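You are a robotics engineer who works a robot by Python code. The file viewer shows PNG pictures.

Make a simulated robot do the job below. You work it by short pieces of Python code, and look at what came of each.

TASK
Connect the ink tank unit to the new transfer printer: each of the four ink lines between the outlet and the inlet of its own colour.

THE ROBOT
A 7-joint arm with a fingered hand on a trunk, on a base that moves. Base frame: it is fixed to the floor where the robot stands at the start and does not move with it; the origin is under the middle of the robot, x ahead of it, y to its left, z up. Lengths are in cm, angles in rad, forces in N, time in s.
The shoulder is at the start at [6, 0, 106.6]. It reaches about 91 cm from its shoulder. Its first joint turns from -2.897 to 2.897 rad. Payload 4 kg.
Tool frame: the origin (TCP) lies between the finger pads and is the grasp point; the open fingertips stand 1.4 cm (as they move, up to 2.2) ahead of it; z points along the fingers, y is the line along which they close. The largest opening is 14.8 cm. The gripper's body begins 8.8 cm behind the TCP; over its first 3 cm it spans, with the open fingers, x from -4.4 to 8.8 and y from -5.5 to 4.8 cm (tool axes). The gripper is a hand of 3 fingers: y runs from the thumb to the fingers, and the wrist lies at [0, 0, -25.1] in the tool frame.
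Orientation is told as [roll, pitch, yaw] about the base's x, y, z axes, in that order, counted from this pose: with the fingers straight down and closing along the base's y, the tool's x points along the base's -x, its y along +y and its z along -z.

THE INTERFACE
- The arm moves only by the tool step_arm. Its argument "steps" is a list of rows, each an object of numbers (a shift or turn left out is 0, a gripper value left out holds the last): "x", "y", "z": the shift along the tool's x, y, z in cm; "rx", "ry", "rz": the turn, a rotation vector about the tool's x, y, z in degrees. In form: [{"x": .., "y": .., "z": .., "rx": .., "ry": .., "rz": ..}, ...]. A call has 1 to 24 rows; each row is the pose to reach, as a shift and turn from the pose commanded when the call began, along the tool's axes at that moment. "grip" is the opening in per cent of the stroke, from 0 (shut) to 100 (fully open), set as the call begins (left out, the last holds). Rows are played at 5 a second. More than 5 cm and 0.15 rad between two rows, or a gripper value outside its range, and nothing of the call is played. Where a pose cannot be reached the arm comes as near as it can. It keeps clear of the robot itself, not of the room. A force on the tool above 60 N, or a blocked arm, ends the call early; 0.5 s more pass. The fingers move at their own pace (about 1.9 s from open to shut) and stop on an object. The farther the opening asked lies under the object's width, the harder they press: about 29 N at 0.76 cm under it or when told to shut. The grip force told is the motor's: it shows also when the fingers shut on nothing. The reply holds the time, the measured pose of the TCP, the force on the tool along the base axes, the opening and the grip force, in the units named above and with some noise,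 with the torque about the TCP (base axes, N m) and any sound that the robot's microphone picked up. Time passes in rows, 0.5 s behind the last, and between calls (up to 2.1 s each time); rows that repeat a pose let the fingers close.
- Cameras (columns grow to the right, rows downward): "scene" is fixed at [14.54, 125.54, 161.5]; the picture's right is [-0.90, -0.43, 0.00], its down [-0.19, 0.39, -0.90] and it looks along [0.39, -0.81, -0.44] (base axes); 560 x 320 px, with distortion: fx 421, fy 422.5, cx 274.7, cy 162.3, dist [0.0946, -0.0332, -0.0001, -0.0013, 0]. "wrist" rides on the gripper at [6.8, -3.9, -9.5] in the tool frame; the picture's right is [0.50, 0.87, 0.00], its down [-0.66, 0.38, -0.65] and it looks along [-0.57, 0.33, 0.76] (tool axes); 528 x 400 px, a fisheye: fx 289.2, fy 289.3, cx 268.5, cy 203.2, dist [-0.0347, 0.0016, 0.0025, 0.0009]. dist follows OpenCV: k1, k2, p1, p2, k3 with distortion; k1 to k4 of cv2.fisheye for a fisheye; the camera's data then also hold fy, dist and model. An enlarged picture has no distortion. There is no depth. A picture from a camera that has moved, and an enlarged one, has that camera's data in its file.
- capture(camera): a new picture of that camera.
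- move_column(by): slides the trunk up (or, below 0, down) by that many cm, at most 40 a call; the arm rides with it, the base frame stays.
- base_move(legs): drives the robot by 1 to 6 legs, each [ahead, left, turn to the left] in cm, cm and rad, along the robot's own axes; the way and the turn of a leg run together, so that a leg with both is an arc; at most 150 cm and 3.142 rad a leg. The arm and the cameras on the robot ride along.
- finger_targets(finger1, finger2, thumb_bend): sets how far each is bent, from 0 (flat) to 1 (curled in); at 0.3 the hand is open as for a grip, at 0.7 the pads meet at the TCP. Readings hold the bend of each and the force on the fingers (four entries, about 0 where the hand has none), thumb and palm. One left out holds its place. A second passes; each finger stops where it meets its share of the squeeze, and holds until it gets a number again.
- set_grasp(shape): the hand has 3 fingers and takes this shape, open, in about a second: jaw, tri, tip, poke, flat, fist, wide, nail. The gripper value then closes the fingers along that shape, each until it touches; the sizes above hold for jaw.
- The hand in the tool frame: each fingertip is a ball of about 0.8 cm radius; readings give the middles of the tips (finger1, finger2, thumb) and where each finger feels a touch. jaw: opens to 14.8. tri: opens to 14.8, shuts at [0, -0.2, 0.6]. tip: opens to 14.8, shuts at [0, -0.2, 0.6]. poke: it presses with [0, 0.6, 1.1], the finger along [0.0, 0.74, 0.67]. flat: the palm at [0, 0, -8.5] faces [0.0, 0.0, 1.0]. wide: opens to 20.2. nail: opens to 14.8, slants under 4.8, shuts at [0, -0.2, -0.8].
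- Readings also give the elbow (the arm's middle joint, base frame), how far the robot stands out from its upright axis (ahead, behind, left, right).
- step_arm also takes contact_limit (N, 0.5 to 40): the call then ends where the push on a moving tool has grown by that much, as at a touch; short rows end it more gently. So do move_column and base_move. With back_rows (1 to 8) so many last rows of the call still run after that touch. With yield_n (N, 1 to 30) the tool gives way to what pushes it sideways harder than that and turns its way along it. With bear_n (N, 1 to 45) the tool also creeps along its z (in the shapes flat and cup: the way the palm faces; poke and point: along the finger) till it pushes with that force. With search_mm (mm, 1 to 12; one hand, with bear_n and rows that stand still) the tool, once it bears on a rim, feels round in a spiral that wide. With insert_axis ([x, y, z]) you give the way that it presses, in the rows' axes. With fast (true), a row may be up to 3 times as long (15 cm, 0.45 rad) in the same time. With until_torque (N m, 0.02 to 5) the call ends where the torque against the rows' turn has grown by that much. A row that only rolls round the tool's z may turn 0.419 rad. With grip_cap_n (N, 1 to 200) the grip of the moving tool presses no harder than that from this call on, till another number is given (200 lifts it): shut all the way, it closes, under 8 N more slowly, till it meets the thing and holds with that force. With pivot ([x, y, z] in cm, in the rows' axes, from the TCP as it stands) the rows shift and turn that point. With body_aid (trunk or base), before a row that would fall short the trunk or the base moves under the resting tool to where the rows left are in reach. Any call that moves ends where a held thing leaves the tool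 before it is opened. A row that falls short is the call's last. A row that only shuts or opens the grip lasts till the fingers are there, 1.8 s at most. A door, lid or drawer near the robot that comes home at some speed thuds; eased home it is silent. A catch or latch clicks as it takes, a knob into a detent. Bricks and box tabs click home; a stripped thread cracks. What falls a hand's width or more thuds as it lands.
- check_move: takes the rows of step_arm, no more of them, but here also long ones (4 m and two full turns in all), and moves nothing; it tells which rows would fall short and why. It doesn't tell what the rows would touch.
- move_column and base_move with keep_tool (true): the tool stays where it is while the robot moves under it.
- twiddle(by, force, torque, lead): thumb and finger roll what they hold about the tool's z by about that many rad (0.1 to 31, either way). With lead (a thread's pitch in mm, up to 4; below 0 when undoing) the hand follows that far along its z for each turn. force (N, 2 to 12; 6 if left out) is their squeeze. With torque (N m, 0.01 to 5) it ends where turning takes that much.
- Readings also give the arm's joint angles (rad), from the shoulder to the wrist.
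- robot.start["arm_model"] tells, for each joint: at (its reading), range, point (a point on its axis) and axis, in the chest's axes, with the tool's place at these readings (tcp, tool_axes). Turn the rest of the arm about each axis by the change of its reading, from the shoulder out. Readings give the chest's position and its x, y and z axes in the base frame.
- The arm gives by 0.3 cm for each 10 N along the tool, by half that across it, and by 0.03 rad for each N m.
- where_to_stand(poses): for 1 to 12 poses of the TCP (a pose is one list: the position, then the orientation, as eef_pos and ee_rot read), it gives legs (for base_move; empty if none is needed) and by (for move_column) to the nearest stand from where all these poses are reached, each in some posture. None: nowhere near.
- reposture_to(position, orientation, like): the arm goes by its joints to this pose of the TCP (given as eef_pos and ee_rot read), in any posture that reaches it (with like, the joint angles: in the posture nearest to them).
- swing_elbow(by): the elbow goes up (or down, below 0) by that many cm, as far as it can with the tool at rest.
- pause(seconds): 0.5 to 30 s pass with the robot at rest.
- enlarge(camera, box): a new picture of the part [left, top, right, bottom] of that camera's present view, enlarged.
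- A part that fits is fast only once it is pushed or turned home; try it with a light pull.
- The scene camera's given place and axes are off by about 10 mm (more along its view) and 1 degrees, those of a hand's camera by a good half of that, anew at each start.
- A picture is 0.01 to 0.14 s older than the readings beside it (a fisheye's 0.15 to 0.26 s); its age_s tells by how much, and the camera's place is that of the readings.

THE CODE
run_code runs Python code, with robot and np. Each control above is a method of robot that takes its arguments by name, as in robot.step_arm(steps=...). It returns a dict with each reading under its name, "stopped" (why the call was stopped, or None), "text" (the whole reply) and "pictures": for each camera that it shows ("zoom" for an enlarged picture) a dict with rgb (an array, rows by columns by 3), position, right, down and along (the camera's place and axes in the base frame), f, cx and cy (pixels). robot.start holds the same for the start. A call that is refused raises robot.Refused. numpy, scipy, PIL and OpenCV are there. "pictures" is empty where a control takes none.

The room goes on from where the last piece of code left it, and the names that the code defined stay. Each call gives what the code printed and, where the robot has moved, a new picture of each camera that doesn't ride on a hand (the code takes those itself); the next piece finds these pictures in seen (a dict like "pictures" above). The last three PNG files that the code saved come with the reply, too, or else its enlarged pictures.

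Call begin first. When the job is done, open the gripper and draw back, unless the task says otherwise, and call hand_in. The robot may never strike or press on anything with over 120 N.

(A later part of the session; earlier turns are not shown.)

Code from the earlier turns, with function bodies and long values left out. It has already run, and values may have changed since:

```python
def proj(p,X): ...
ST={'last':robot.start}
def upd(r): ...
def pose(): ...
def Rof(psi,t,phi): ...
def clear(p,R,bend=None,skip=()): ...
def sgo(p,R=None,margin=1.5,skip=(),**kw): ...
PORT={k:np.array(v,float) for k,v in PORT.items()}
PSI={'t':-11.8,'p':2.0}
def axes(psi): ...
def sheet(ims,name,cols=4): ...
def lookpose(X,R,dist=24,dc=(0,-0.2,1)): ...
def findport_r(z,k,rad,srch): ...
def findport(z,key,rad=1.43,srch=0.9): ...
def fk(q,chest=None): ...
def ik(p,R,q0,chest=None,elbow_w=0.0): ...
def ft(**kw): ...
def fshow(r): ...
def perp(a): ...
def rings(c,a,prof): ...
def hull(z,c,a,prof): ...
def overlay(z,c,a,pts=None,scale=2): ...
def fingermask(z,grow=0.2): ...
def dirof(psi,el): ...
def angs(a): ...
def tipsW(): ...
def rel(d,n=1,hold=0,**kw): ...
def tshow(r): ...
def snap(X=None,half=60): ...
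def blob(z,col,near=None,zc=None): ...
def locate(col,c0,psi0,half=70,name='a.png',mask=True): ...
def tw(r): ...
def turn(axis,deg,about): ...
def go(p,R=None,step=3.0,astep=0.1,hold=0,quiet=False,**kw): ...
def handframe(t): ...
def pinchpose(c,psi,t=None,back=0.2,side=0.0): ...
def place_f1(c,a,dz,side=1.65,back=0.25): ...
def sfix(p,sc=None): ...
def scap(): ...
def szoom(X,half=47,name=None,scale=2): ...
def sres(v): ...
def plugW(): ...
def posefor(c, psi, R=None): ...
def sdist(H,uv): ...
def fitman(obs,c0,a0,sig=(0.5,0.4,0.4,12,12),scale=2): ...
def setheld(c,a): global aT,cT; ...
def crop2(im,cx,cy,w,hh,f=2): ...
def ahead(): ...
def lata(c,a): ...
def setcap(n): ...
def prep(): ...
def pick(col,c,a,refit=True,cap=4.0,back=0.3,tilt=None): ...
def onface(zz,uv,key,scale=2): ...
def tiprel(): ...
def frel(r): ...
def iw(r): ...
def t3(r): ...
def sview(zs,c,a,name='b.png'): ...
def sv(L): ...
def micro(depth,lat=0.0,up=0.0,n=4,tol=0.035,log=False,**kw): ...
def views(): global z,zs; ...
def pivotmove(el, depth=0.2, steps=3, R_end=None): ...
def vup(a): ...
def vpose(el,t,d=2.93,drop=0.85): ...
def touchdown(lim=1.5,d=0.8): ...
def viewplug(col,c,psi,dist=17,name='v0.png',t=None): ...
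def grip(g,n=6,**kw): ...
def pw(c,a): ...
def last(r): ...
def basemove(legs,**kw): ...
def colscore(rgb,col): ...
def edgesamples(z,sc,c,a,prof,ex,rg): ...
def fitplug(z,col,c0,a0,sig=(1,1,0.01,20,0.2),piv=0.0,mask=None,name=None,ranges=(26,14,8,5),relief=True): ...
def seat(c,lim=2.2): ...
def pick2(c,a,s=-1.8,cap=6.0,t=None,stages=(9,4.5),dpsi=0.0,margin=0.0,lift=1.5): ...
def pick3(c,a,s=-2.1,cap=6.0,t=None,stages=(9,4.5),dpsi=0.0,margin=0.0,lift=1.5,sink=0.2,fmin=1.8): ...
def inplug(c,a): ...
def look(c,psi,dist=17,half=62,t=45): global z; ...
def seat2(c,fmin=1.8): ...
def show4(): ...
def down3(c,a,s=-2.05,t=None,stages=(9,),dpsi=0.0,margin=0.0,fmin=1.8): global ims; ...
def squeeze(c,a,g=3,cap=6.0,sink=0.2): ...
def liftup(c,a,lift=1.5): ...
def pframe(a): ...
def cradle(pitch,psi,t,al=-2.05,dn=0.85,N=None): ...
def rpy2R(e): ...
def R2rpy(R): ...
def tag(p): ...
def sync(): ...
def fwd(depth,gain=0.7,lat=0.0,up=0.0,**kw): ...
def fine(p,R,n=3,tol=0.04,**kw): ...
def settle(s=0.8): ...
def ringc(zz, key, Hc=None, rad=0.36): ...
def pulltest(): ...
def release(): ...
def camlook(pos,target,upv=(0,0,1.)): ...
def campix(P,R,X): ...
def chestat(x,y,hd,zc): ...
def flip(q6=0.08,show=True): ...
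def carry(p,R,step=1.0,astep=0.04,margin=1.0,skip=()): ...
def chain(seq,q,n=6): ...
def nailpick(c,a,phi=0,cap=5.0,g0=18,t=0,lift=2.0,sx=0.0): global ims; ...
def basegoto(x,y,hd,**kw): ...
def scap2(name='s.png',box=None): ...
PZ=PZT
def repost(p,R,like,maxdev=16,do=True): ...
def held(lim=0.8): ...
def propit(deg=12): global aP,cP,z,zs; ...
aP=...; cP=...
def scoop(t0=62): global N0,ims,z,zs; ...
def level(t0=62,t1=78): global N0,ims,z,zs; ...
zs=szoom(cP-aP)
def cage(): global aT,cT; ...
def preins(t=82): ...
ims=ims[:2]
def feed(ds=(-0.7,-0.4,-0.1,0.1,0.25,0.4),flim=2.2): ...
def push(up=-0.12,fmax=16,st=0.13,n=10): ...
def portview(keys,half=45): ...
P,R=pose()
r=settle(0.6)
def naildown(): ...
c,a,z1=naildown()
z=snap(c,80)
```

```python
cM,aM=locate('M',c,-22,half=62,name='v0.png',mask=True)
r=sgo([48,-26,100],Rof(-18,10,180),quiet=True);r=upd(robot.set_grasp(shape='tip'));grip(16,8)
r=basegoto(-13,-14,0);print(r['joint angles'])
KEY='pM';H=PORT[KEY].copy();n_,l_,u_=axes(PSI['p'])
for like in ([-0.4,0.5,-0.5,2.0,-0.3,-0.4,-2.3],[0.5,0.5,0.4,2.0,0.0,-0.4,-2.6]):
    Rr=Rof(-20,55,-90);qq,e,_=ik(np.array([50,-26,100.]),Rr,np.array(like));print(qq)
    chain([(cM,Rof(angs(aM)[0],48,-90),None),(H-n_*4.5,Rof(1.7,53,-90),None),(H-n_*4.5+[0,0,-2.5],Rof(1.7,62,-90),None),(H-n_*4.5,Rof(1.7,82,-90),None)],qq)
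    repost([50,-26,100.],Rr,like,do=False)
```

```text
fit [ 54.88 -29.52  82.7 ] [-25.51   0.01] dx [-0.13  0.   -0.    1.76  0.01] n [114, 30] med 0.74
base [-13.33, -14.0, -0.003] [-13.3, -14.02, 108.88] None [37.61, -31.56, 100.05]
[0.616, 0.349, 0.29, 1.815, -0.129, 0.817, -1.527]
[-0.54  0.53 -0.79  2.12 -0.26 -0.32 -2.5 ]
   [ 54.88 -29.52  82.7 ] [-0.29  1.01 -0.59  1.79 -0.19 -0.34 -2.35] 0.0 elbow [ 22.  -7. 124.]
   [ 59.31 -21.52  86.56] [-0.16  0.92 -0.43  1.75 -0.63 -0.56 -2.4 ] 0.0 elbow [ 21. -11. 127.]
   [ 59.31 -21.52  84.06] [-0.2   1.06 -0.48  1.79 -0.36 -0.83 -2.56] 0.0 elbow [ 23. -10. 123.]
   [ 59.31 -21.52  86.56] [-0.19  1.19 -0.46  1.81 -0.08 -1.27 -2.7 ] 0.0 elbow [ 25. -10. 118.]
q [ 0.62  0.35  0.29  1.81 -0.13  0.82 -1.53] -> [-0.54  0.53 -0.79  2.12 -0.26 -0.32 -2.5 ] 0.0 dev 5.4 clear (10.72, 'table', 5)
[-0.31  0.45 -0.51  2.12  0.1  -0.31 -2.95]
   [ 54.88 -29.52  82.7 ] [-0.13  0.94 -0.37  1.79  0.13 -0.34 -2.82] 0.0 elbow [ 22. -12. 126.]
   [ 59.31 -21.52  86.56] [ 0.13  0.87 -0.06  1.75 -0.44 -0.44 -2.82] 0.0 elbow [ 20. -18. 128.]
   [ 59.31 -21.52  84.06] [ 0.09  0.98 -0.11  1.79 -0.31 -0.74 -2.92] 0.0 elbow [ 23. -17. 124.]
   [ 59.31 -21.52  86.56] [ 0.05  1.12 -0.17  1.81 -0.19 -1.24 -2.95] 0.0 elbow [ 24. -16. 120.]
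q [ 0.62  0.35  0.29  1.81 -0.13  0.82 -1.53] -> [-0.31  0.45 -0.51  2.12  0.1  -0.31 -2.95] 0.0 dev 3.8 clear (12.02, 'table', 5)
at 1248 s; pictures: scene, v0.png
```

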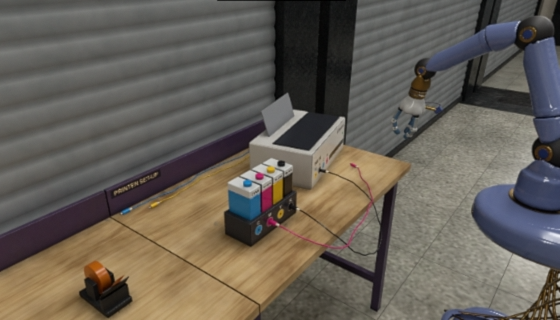

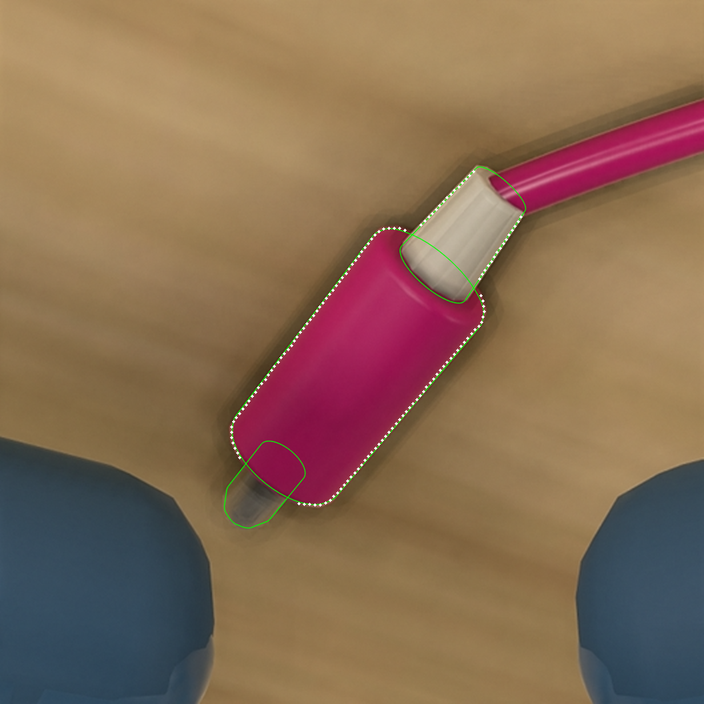

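```python
repost([50,-26,100.],Rof(-20,55,-90),[-0.6,0.6,-0.9,2.1,-0.3,-0.4,-2.3])
look(cM,angs(aM)[0],t=48);print(ST['last']['joint angles']);cM,aM=locate('M',cM,-25,half=62,name='v0.png',mask=False)
down3(cM,aM,s=-1.85,t=48,stages=(7,));squeeze(cM,aM,3);liftup(cM,aM,1.2);print(ST['last']['joint angles'])
```

```text
q [ 0.62  0.35  0.29  1.81 -0.13  0.82 -1.53] -> [-0.6   0.57 -0.88  2.12 -0.38 -0.34 -2.34] 0.0 dev 6.3 clear (10.23, 'table', 5)
[-0.604, 0.56, -0.885, 2.122, -0.387, -0.339, -2.342] None
[-0.48, 0.869, -0.749, 2.018, -0.309, -0.37, -2.206]
fit [ 54.96 -29.5   82.7 ] [-25.83   0.01] dx [-0.21 -0.04 -0.    6.46  0.01] n [97, 20] med 0.74
   open 2.25 lat [-1.59  1.78  0.03] along [-2.05 -2.13 -0.1 ] up [0.59 0.55 2.81] ff [0.0, 0.0, 0.0] F [0.04, 0.02, 0.16]
   open 2.38 lat [-1.88  1.6  -0.17] along [-2.17 -2.23 -0.2 ] up [0.24 0.21 2.41] ff [2.6, 0.0, 0.0] F [0.43, -0.09, 2.5]
   open 1.1 lat [-1.19  1.12 -0.06] along [-2.07 -2.11 -0.74] up [0.21 0.12 1.72] ff [2.4, 0.9, 0.1] F [-0.59, 0.03, 3.19]
   open 0.84 lat [-0.96  0.77 -0.12] along [-1.88 -1.71 -1.11] up [0.46 0.46 1.34] ff [3.3, 3.5, 1.7] F [-0.07, 0.18, 0.08]
   bend [0.7, 0.7, 0.68] 5.7 [[0.3, 0.51, 0.64], [-0.44, 0.41, 0.74], [-0.04, -0.38, 0.68]]
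in hand [-0.08 -0.55  2.13] [ 0.   -0.67  0.75]
open 0.83 [[0.88, 0.36, 0.42], [-0.85, 0.25, 0.55], [0.03, -0.8, 0.41]] ff [4.1, 3.8, 0.0] gf 6.4 [[0.32, 0.31, 0.6], [-0.41, 0.45, 0.61], None] [-0.01, -0.24, -0.03] None
[-0.398, 0.981, -0.707, 1.888, -0.321, -0.38, -2.161]
at 1276 s; pictures: scene, v1.png, v0.png, a.png
```

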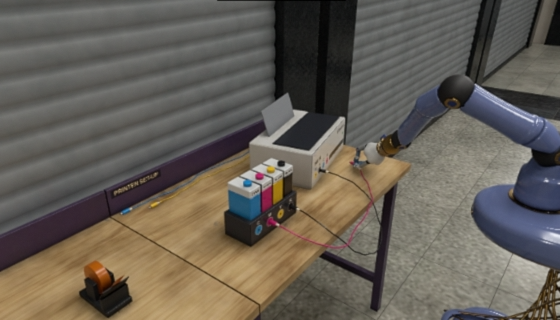

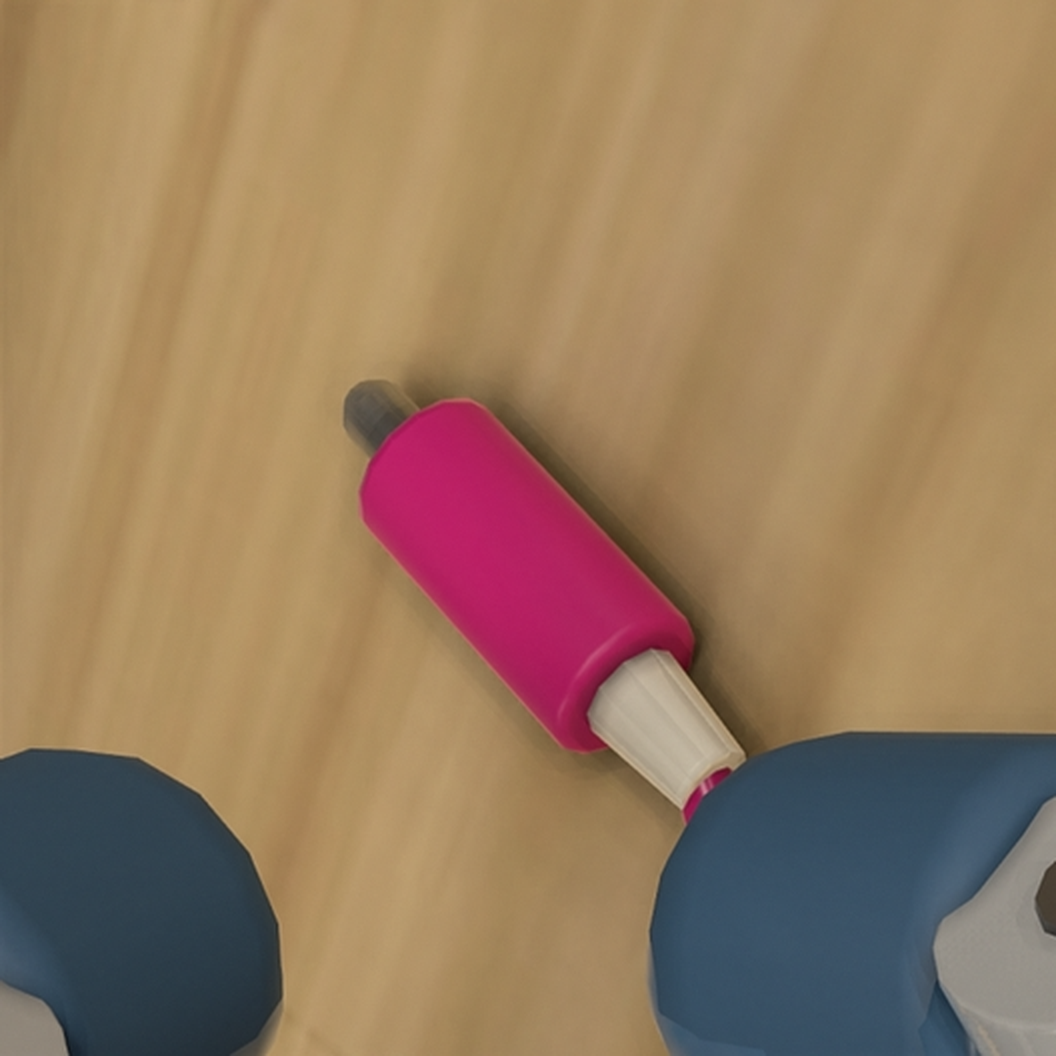

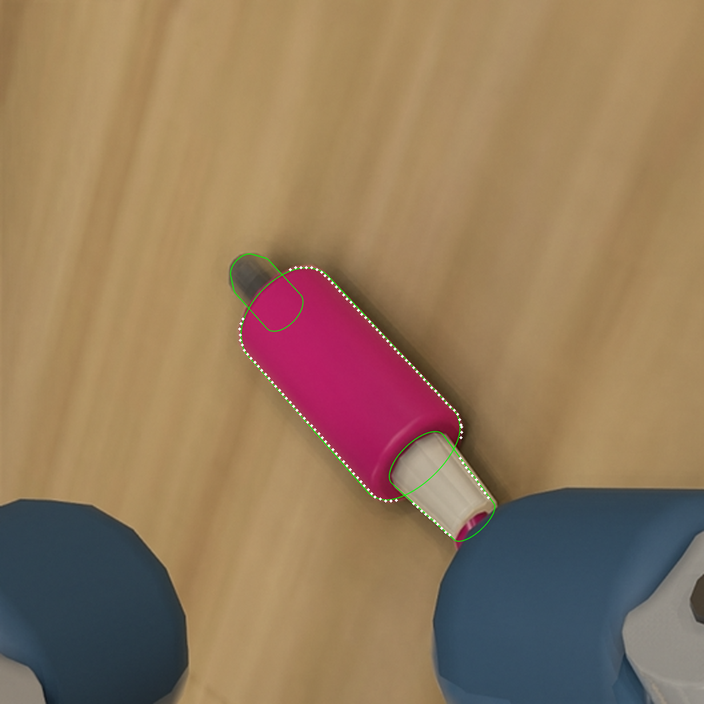

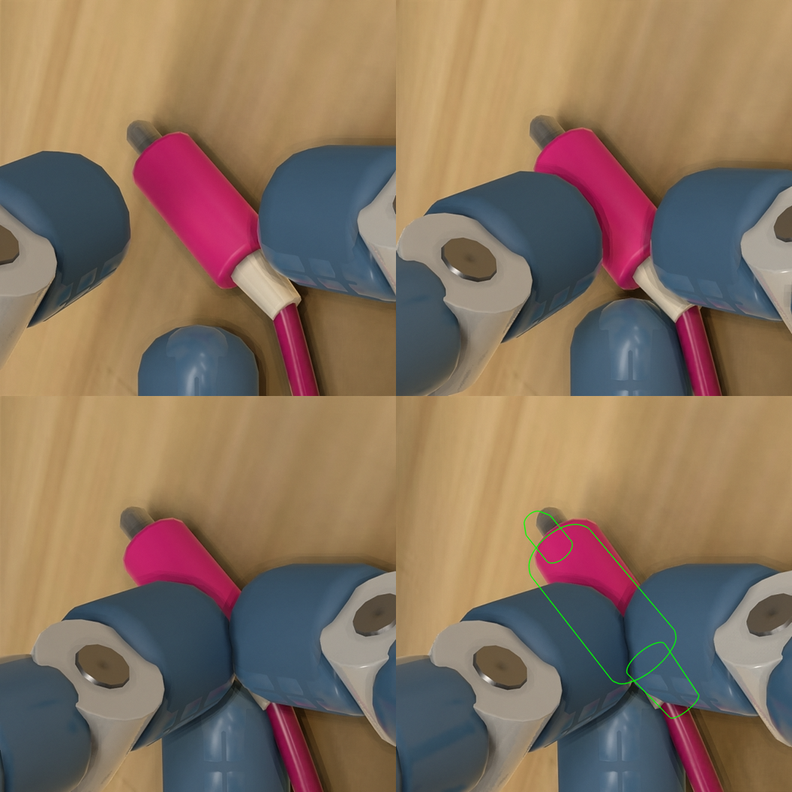

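```python
cT=np.array([0.02,-0.65,2.35]);aT=np.array([0.02,-0.60,0.80]);aT/=np.linalg.norm(aT)
carry(*posefor([57,-25,85],-10),step=0.7,skip=('table',));carry(*posefor(H-n_*(2.23+1.6),PSI['p']),step=0.6,margin=0.3)
settle(0.6);views()
```

```text
held? [4.0, 3.8, 0.0] [[0.22, 0.31, 0.59], [-0.36, 0.35, 0.7], None] [ 54.8 -24.5  86.1] [-0.38  0.97 -0.7   1.94 -0.45 -0.65 -2.26]
  held? [4.1, 3.7, 0.0] [[0.25, 0.32, 0.57], [-0.44, 0.38, 0.71], None] [ 57.7 -21.7  87.4] [-0.3   0.95 -0.65  1.83 -0.7  -0.7  -2.22]
at 1281 s; pictures: scene, v0.png, b.png
```

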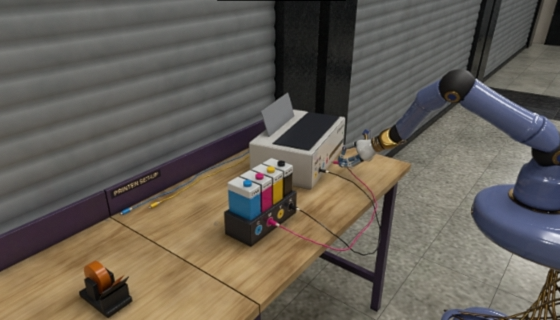

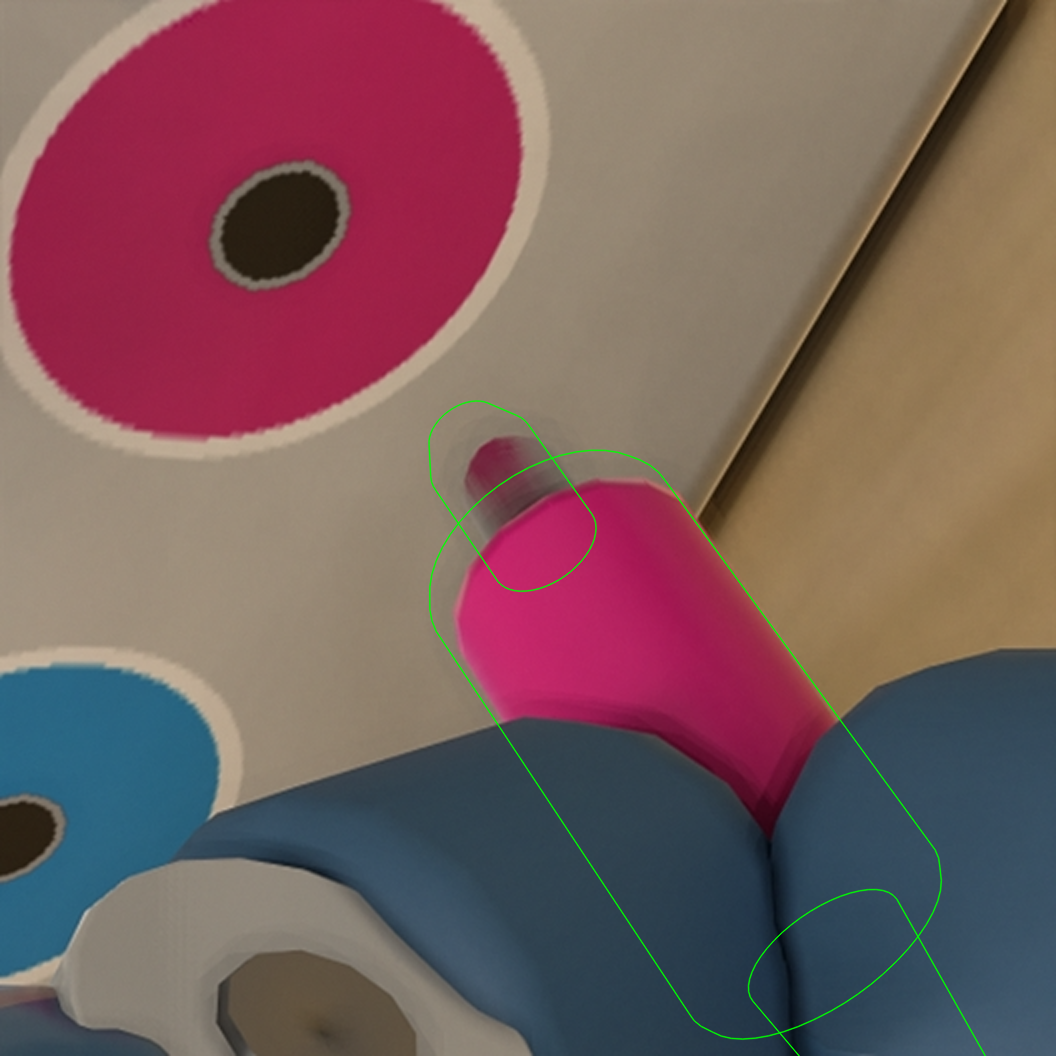

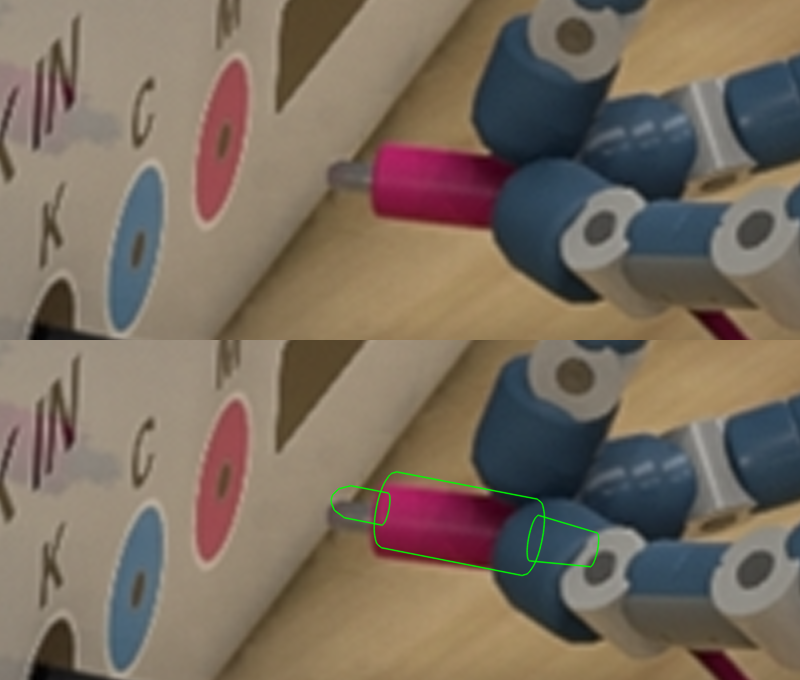

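```python
H=onface(z,(279,225),KEY);off=(proj(zs,[H])[0]+.5)*2-.5-sv([(224,141)])[0];print(H,PORT[KEY],'scene offset',off)
def svo(L): return sv(L)+off
c,a=fitman([(z,'B',[(456,615),(464,655),(500,718),(600,479),(655,483),(700,525),(765,620),(832,712),(468,570),(500,530),(560,492)],1),(z,'P',[(465,478),(495,438),(535,440),(482,528)],1),
 (zs,'B',svo([(390,144),(440,149),(488,155),(382,217),(435,222),(485,228),(372,190),(376,160)]),1),(zs,'P',svo([(327,175),(350,160),(350,191)]),1.5)],*plugW(),sig=(0.5,0.5,0.5,10,10))
setheld(c,a);inplug(c,a)
def nosein():
    nn=axes(PSI[KEY[0]])[0]
    P_,R_=posefor(H-nn*(2.23+0.8),PSI[KEY[0]]);r=go(P_,R_,step=0.4,astep=0.03,hold=3,quiet=True);sync();iw(r)
    for d in (-0.5,-0.2,0.05,0.2,0.3):
        r=fwd(d,gain=0.7 if d<0.1 else 0.4)
        if frel(r)[0]<-1.4:break
    settle(0.5);views()
nosein()
```

```text
[ 63.8  -21.26  86.53] [ 63.8  -21.39  86.56] scene offset [0.23 1.92]
fit [ 59.7  -21.5   86.43] [ 2.55 -4.12] dx [-0.04 -0.11 -0.13 -1.05 -4.08] rms 0.71 sd [0.02 0.02 0.02 0.48 0.57]
in hand [-0.08 -0.52  2.39] [ 0.   -0.54  0.84]
tips in plug frame: along [-2.08 -1.97 -1.52] lat [-0.9   0.76 -0.13] up [0.27 0.36 1.31]
tip [-0.76  0.01 -0.13] F [-0.31 -0.29 -0.18] ff [4.2, 3.7, 0.0] [[0.81, 0.37, 0.49], [0.03, -0.8, 0.41]] None []
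tip [-0.51 -0.12  0.03] F [-0.14  0.34 -0.11] ff [4.1, 3.7, 0.0] [[0.81, 0.37, 0.49], [0.03, -0.8, 0.41]] None []
tip [0.01 0.14 0.04] F [-0.45 -0.17 -0.13] ff [4.1, 3.8, 0.0] [[0.81, 0.37, 0.49], [0.03, -0.8, 0.41]] None []
tip [-0.05  0.06  0.03] F [ 0.14  0.07 -0.3 ] ff [4.2, 3.7, 0.1] [[0.81, 0.37, 0.49], [0.03, -0.8, 0.41]] None []
tip [ 0.18  0.14 -0.01] F [-1.01 -0.06  0.29] ff [5.1, 3.6, 0.0] [[0.81, 0.37, 0.49], [0.03, -0.8, 0.41]] None []
tip [ 0.2  -0.02  0.07] F [-1.55 -0.16 -0.21] ff [4.7, 4.7, 0.0] [[0.81, 0.37, 0.49], [0.03, -0.8, 0.41]] None []
at 1289 s; pictures: scene, v0.png, b.png
```

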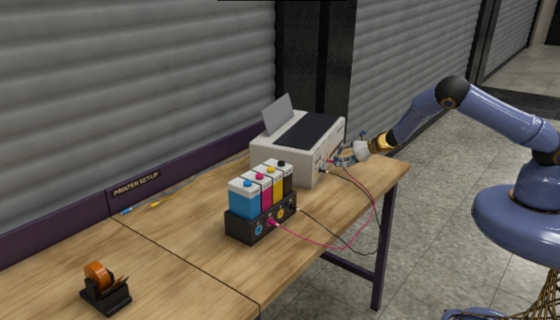

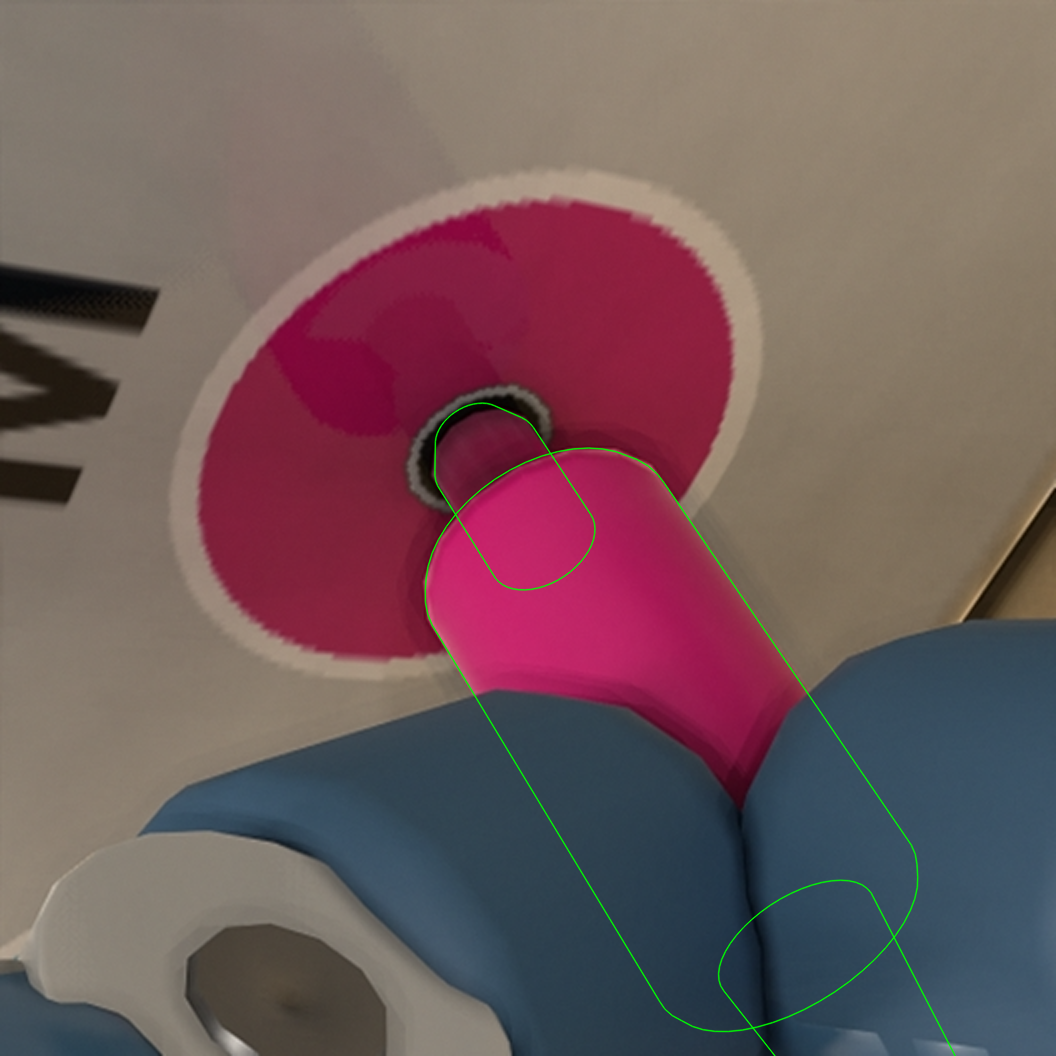

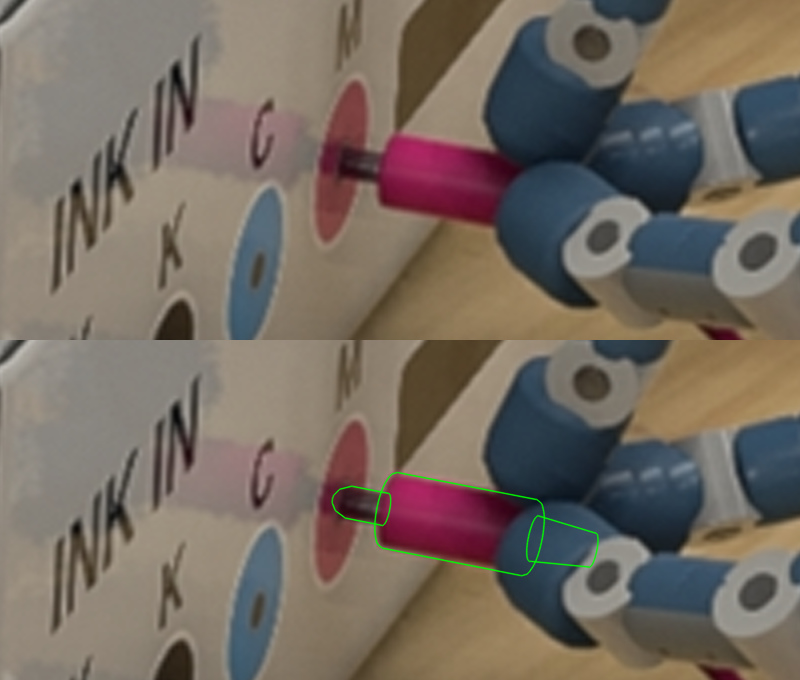

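```python
propit(11)
```

```text
tip [ 0.46  0.   -0.03] F [-1.22  0.08 -0.28] ff [4.6, 4.3, 0.0] [[0.81, 0.37, 0.49], [0.04, -0.79, 0.31]] None []
at 1294 s; pictures: scene, v0.png, b.png
```

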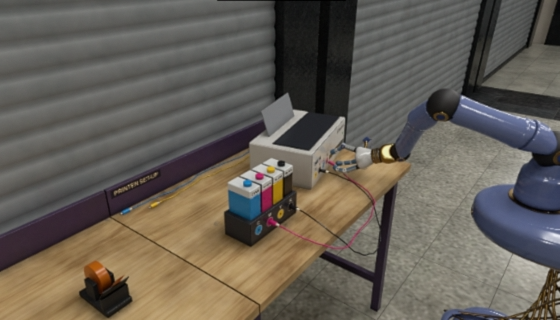

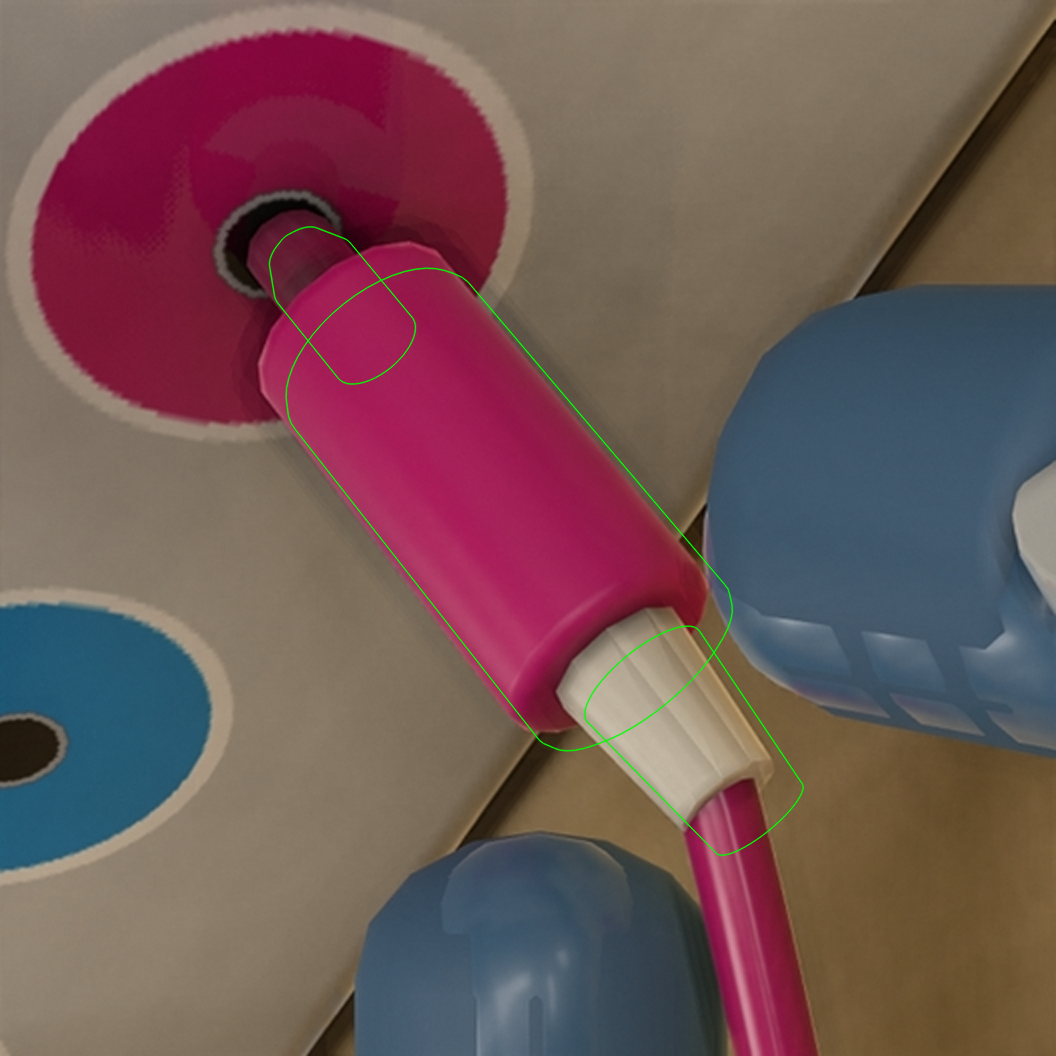

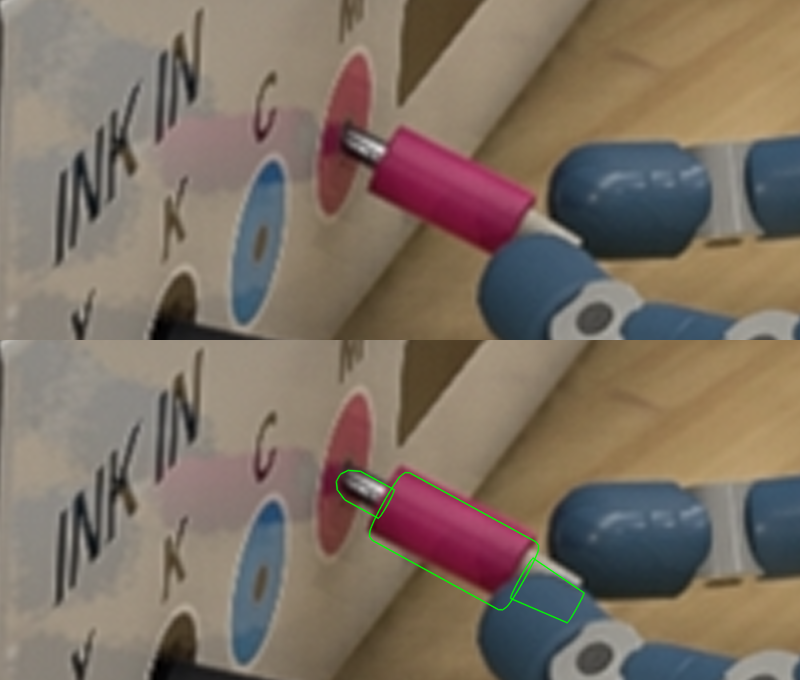

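```python
cP,aP=fitman([(z,'B',[(259,365),(268,402),(390,565),(515,720),(405,241),(440,252),(560,392),(690,550),(708,590),(280,315),(345,258),(545,733)],1),(z,'P',[(248,252),(288,210),(265,288),(335,228)],1),(z,'R',[(725,690),(770,760),(625,770),(680,826)],1),
 (zs,'B',svo([(402,126),(465,160),(530,197),(372,189),(430,221),(488,252)]),1)],cP,aP,sig=(0.3,0.5,0.5,12,12));print('nose',cP+2.23*aP-H)
scoop();ims2=ims[:];sheet(ims,'a.png',2);zs=szoom(cP-aP);sview(zs,cP,aP)
```

```text
fit [ 61.94 -21.38  85.94] [ 1.46 19.4 ] dx [ 0.14  0.06  0.13  0.24 -0.6 ] rms 1.32 sd [0.02 0.02 0.03 0.74 0.95]
nose [ 0.25 -0.06  0.15]
clear (0.79, 'table', 5)
tips in plug frame: along [-1.88 -2.04  1.99] lat [-1.66  1.66  0.09] up [0.2  0.17 3.89]
tips in plug frame: along [-2.43 -2.58  1.47] lat [-1.67  1.65  0.  ] up [-1.44 -1.43  2.23]
tips in plug frame: along [-2.05 -2.12  1.47] lat [-0.77  0.66  0.  ] up [-1.11 -1.12  2.24]
open 3.46 [[0.77, 0.37, 0.69], [-0.66, 0.43, 0.65], [-0.02, -4.48, 0.58]] ff [0.0, 0.1, 0.0] gf 0.0 None [0.12, -0.35, -0.3] None
at 1299 s; pictures: scene, a.png, b.png
```

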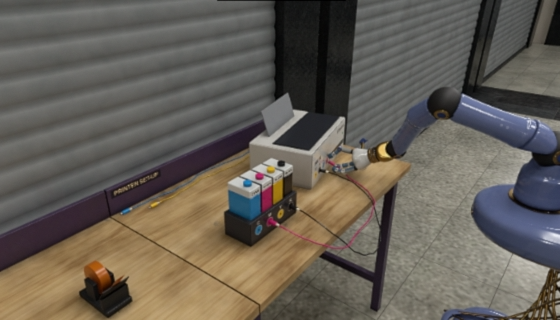

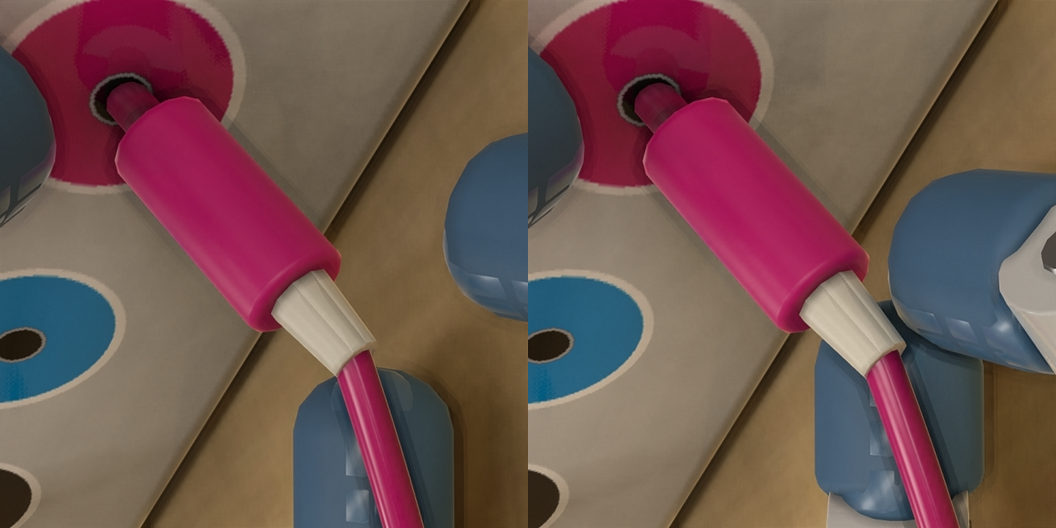

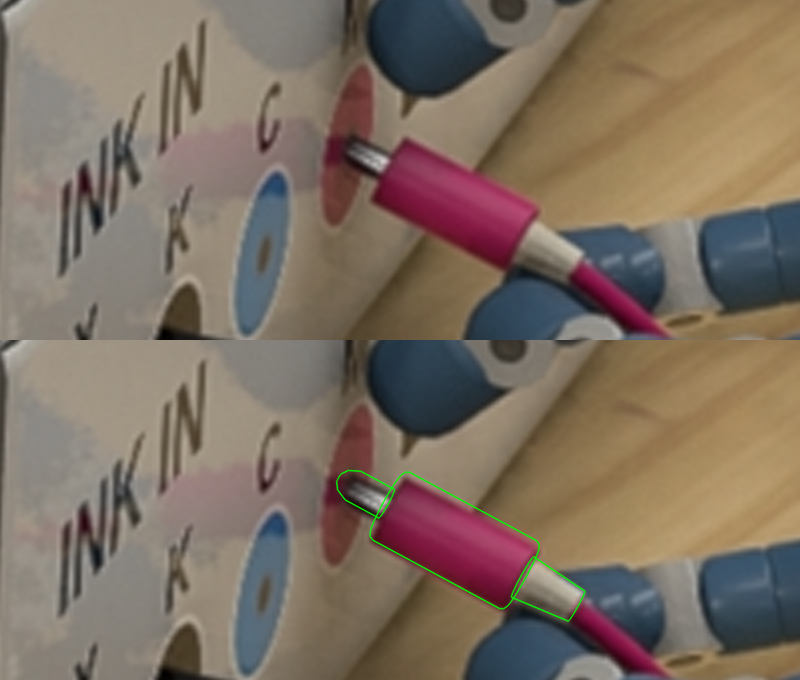

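```python
def cage():
    global cT,aT
    nn=axes(PSI[KEY[0]])[0]
    r=ft(thumb_bend=0.62);setcap(6)
    r=ft(thumb_bend=0.662);r=settle(0.5);t3(r);rel(-nn*0.5,n=3,hold=1)
    r=ft(thumb_bend=0.69);r=settle(0.5);t3(r)
    r=grip(0,6,grip_cap_n=10);r=settle(0.5);t3(r)
    cT=np.array([0.0,-0.2,2.65]);aT=np.array([0.01,-0.0,1.0]);aT/=np.linalg.norm(aT)
    ims.append(snap(plugW()[0]-nn,70)['rgb']);show4()
    return held(2.0)
level()
if cage(): preins()
```

```text
None
open 0.66 [[0.8, 0.4, 0.64], [-0.86, 0.44, 0.71], [0.03, -1.64, 0.77]] ff [1.9, 1.9, 2.5] gf 3.1 [[0.26, -0.15, 0.77], [-0.29, -0.18, 0.8], [-0.03, -0.98, 0.83]] [-0.85, -0.07, 0.13] None
open 0.24 [[0.62, 0.42, 0.65], [-0.83, 0.39, 0.61], [-0.01, -1.09, 0.59]] ff [2.3, 2.5, 3.7] gf 4.7 [[0.24, 0.1, 0.84], [-0.46, 0.05, 0.84], [-0.06, -0.53, 0.8]] [-0.29, 0.05, -0.24] None
open 0.33 [[0.67, 0.4, 0.52], [-0.51, 0.42, 0.52], [0.07, -1.02, 0.66]] ff [5.5, 6.8, 7.9] gf 9.5 [[0.26, 0.08, 0.82], [-0.33, 0.1, 0.71], [0.01, -0.49, 0.62]] [0.0, -0.1, 0.45] None
  held? [5.5, 6.8, 7.9] [[0.26, 0.08, 0.82], [-0.33, 0.1, 0.71], [0.01, -0.49, 0.62]] [ 58.9 -21.5  86.1] [-0.33  1.22 -0.63  1.84 -0.08 -1.21 -2.53]
(1.39, 'table', 0)
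open 0.33 [[0.67, 0.4, 0.52], [-0.51, 0.42, 0.52], [0.07, -1.02, 0.66]] ff [5.4, 6.7, 7.9] gf 10.0 [[0.29, 0.06, 0.7], [-0.25, 0.06, 0.72], [-0.03, -0.49, 0.76]] [-0.2, -0.04, -0.36] None
at 1313 s; pictures: scene, a.png, v0.png, b.png
```

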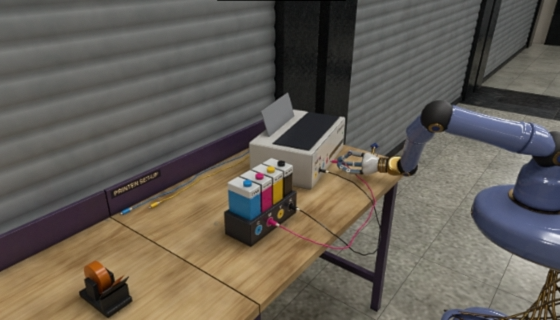

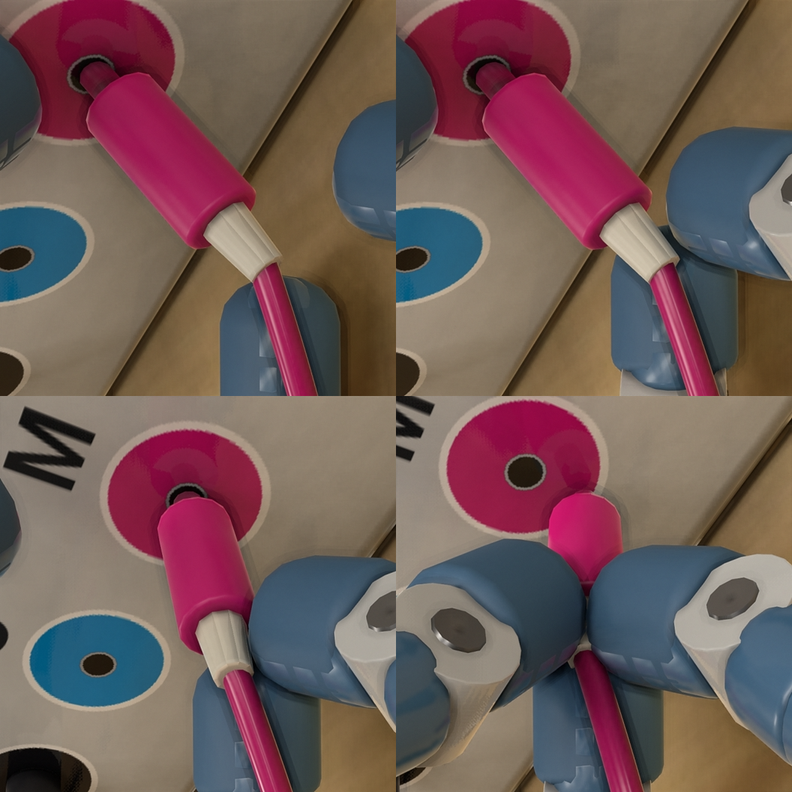

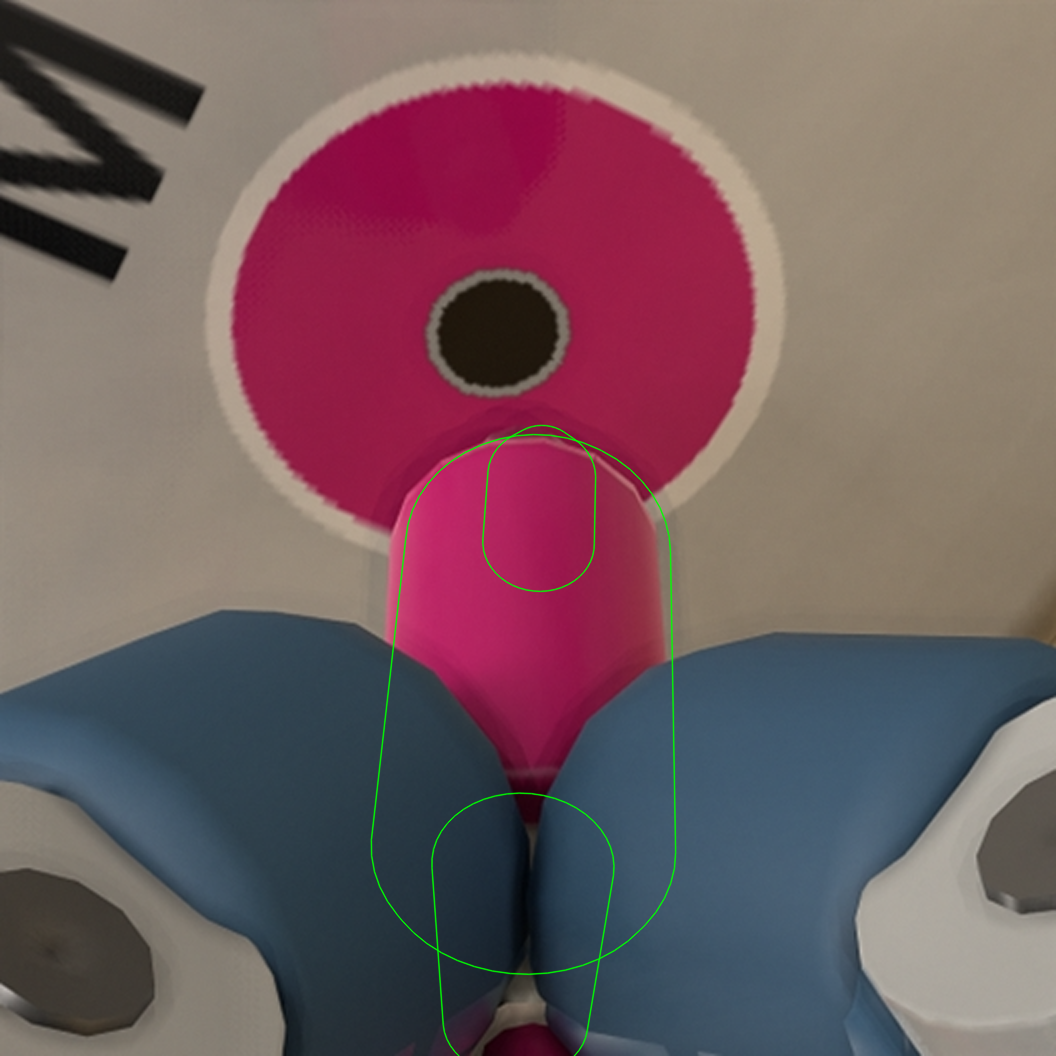

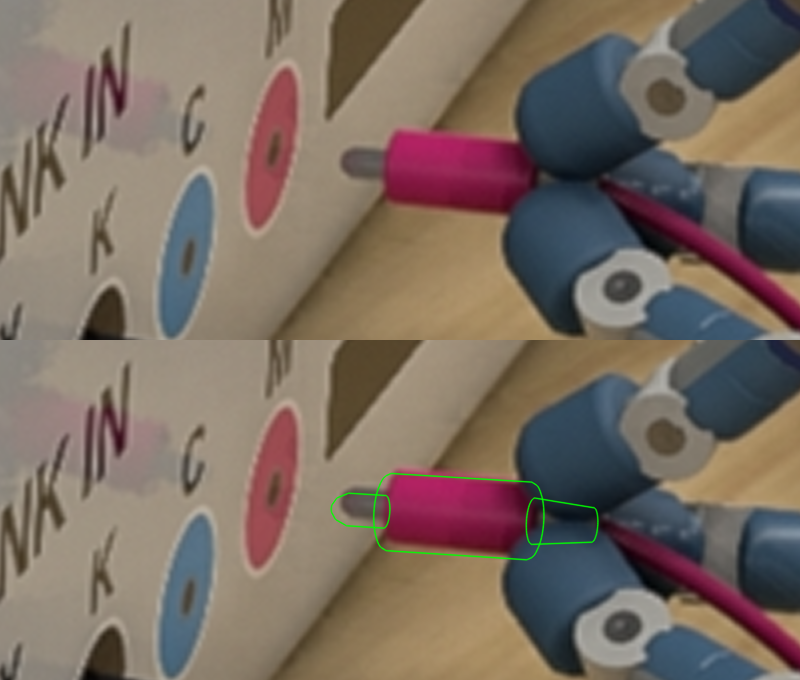

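```python
H=onface(z,(498,332),KEY);off=(proj(zs,[H])[0]+.5)*2-.5-sv([(273,149)])[0];print(H,PORT[KEY],'scene offset',off)
c,a=fitman([(z,'B',[(387,630),(389,555),(403,497),(445,457),(520,438),(590,453),(638,490),(660,555),(665,650)],1),
 (zs,'B',svo([(402,130),(455,134),(510,140),(395,204),(450,208),(505,212),(385,180),(388,148)]),1),(zs,'P',svo([(340,162),(362,147),(362,178)]),1.5)],*plugW(),sig=(0.5,0.5,0.5,10,10))
setheld(c,a);inplug(c,a);print(tiprel())
def insert():
    pitch=angs(plugW()[1])[1];upf=np.radians(pitch)*4.2*0.75
    feed(flim=2.0)
    print(' level by',upf);d=tiprel()[0];fwd(d+0.06,gain=0.9,up=upf*0.6);grip(0,3,grip_cap_n=12)
    ok=push(up=upf,fmax=18,n=14);settle(0.5);views();return ok
ok=insert()
```

```text
[ 63.8  -21.33  86.59] [ 63.8  -21.39  86.56] scene offset [ 1.6  -0.69]
fit [ 60.36 -21.48  86.83] [ 0.98 -5.73] dx [-0.23  0.07  0.06  0.44  2.36] rms 0.56 sd [0.03 0.03 0.02 2.03 1.18]
in hand [ 0.07 -0.26  2.42] [ 0.02 -0.04  1.  ]
tips in plug frame: along [-1.91 -1.94 -1.73] lat [-0.63  0.55 -0.03] up [-0.58 -0.6   0.83]
[-1.22 -0.07  0.01]
tip [-0.69 -0.05 -0.04] F [ 0.07 -0.09  0.16] ff [5.4, 6.7, 7.9] [[0.67, 0.4, 0.52], [0.07, -1.02, 0.66]] None []
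tip [-0.57  0.03  0.03] F [ 0.14  0.22 -0.2 ] ff [5.4, 6.7, 7.8] [[0.67, 0.4, 0.52], [0.07, -1.02, 0.66]] None []
tip [-0.05 -0.01  0.03] F [-0.19 -0.69 -0.36] ff [6.0, 6.4, 7.7] [[0.69, 0.43, 0.47], [0.07, -1.02, 0.66]] None []
tip [0.05 0.05 0.05] F [-2.26 -0.89 -0.46] ff [5.9, 7.1, 8.0] [[0.58, 0.46, 0.52], [0.07, -1.02, 0.66]] None []
 level by -0.31507922505686975
tip [ 0.17 -0.   -0.11] F [-2.4  -0.62 -0.08] ff [5.8, 6.8, 8.4] [[0.73, 0.4, 0.53], [0.07, -1.02, 0.66]] None []
tip [ 0.18 -0.08 -0.24] F [-2.89 -0.08 -0.29] ff [7.3, 10.5, 10.6] [[0.65, 0.4, 0.41], [0.06, -1.0, 0.42]] None []
tip [ 0.28 -0.13 -0.18] F [-4.53 -0.04  0.15] ff [7.8, 11.3, 10.7] [[0.65, 0.4, 0.41], [0.06, -1.0, 0.42]] None []
tip [ 0.42 -0.01 -0.22] F [-5.71 -0.99  0.17] ff [9.5, 10.7, 11.1] [[0.65, 0.4, 0.41], [0.06, -1.0, 0.42]] None []
tip [ 0.4   0.05 -0.34] F [-7.14 -0.31  0.46] ff [9.5, 12.2, 11.4] [[0.65, 0.4, 0.41], [0.06, -1.0, 0.42]] None []
tip [ 0.41 -0.01 -0.34] F [-9.5  -0.57 -0.07] ff [10.7, 12.8, 12.1] [[0.65, 0.4, 0.41], [0.06, -1.0, 0.42]] None []
tip [ 0.6 -0.1 -0.4] F [-11.92  -0.26   0.18] ff [11.0, 14.3, 12.4] [[0.65, 0.4, 0.41], [0.06, -1.0, 0.42]] None []
tip [ 0.83 -0.06 -0.25] F [-9.29 -1.    0.2 ] ff [11.4, 12.8, 12.0] [[0.65, 0.4, 0.41], [0.06, -1.0, 0.42]] None ['heard: snap']
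at 1328 s; pictures: scene, v0.png, b.png
```

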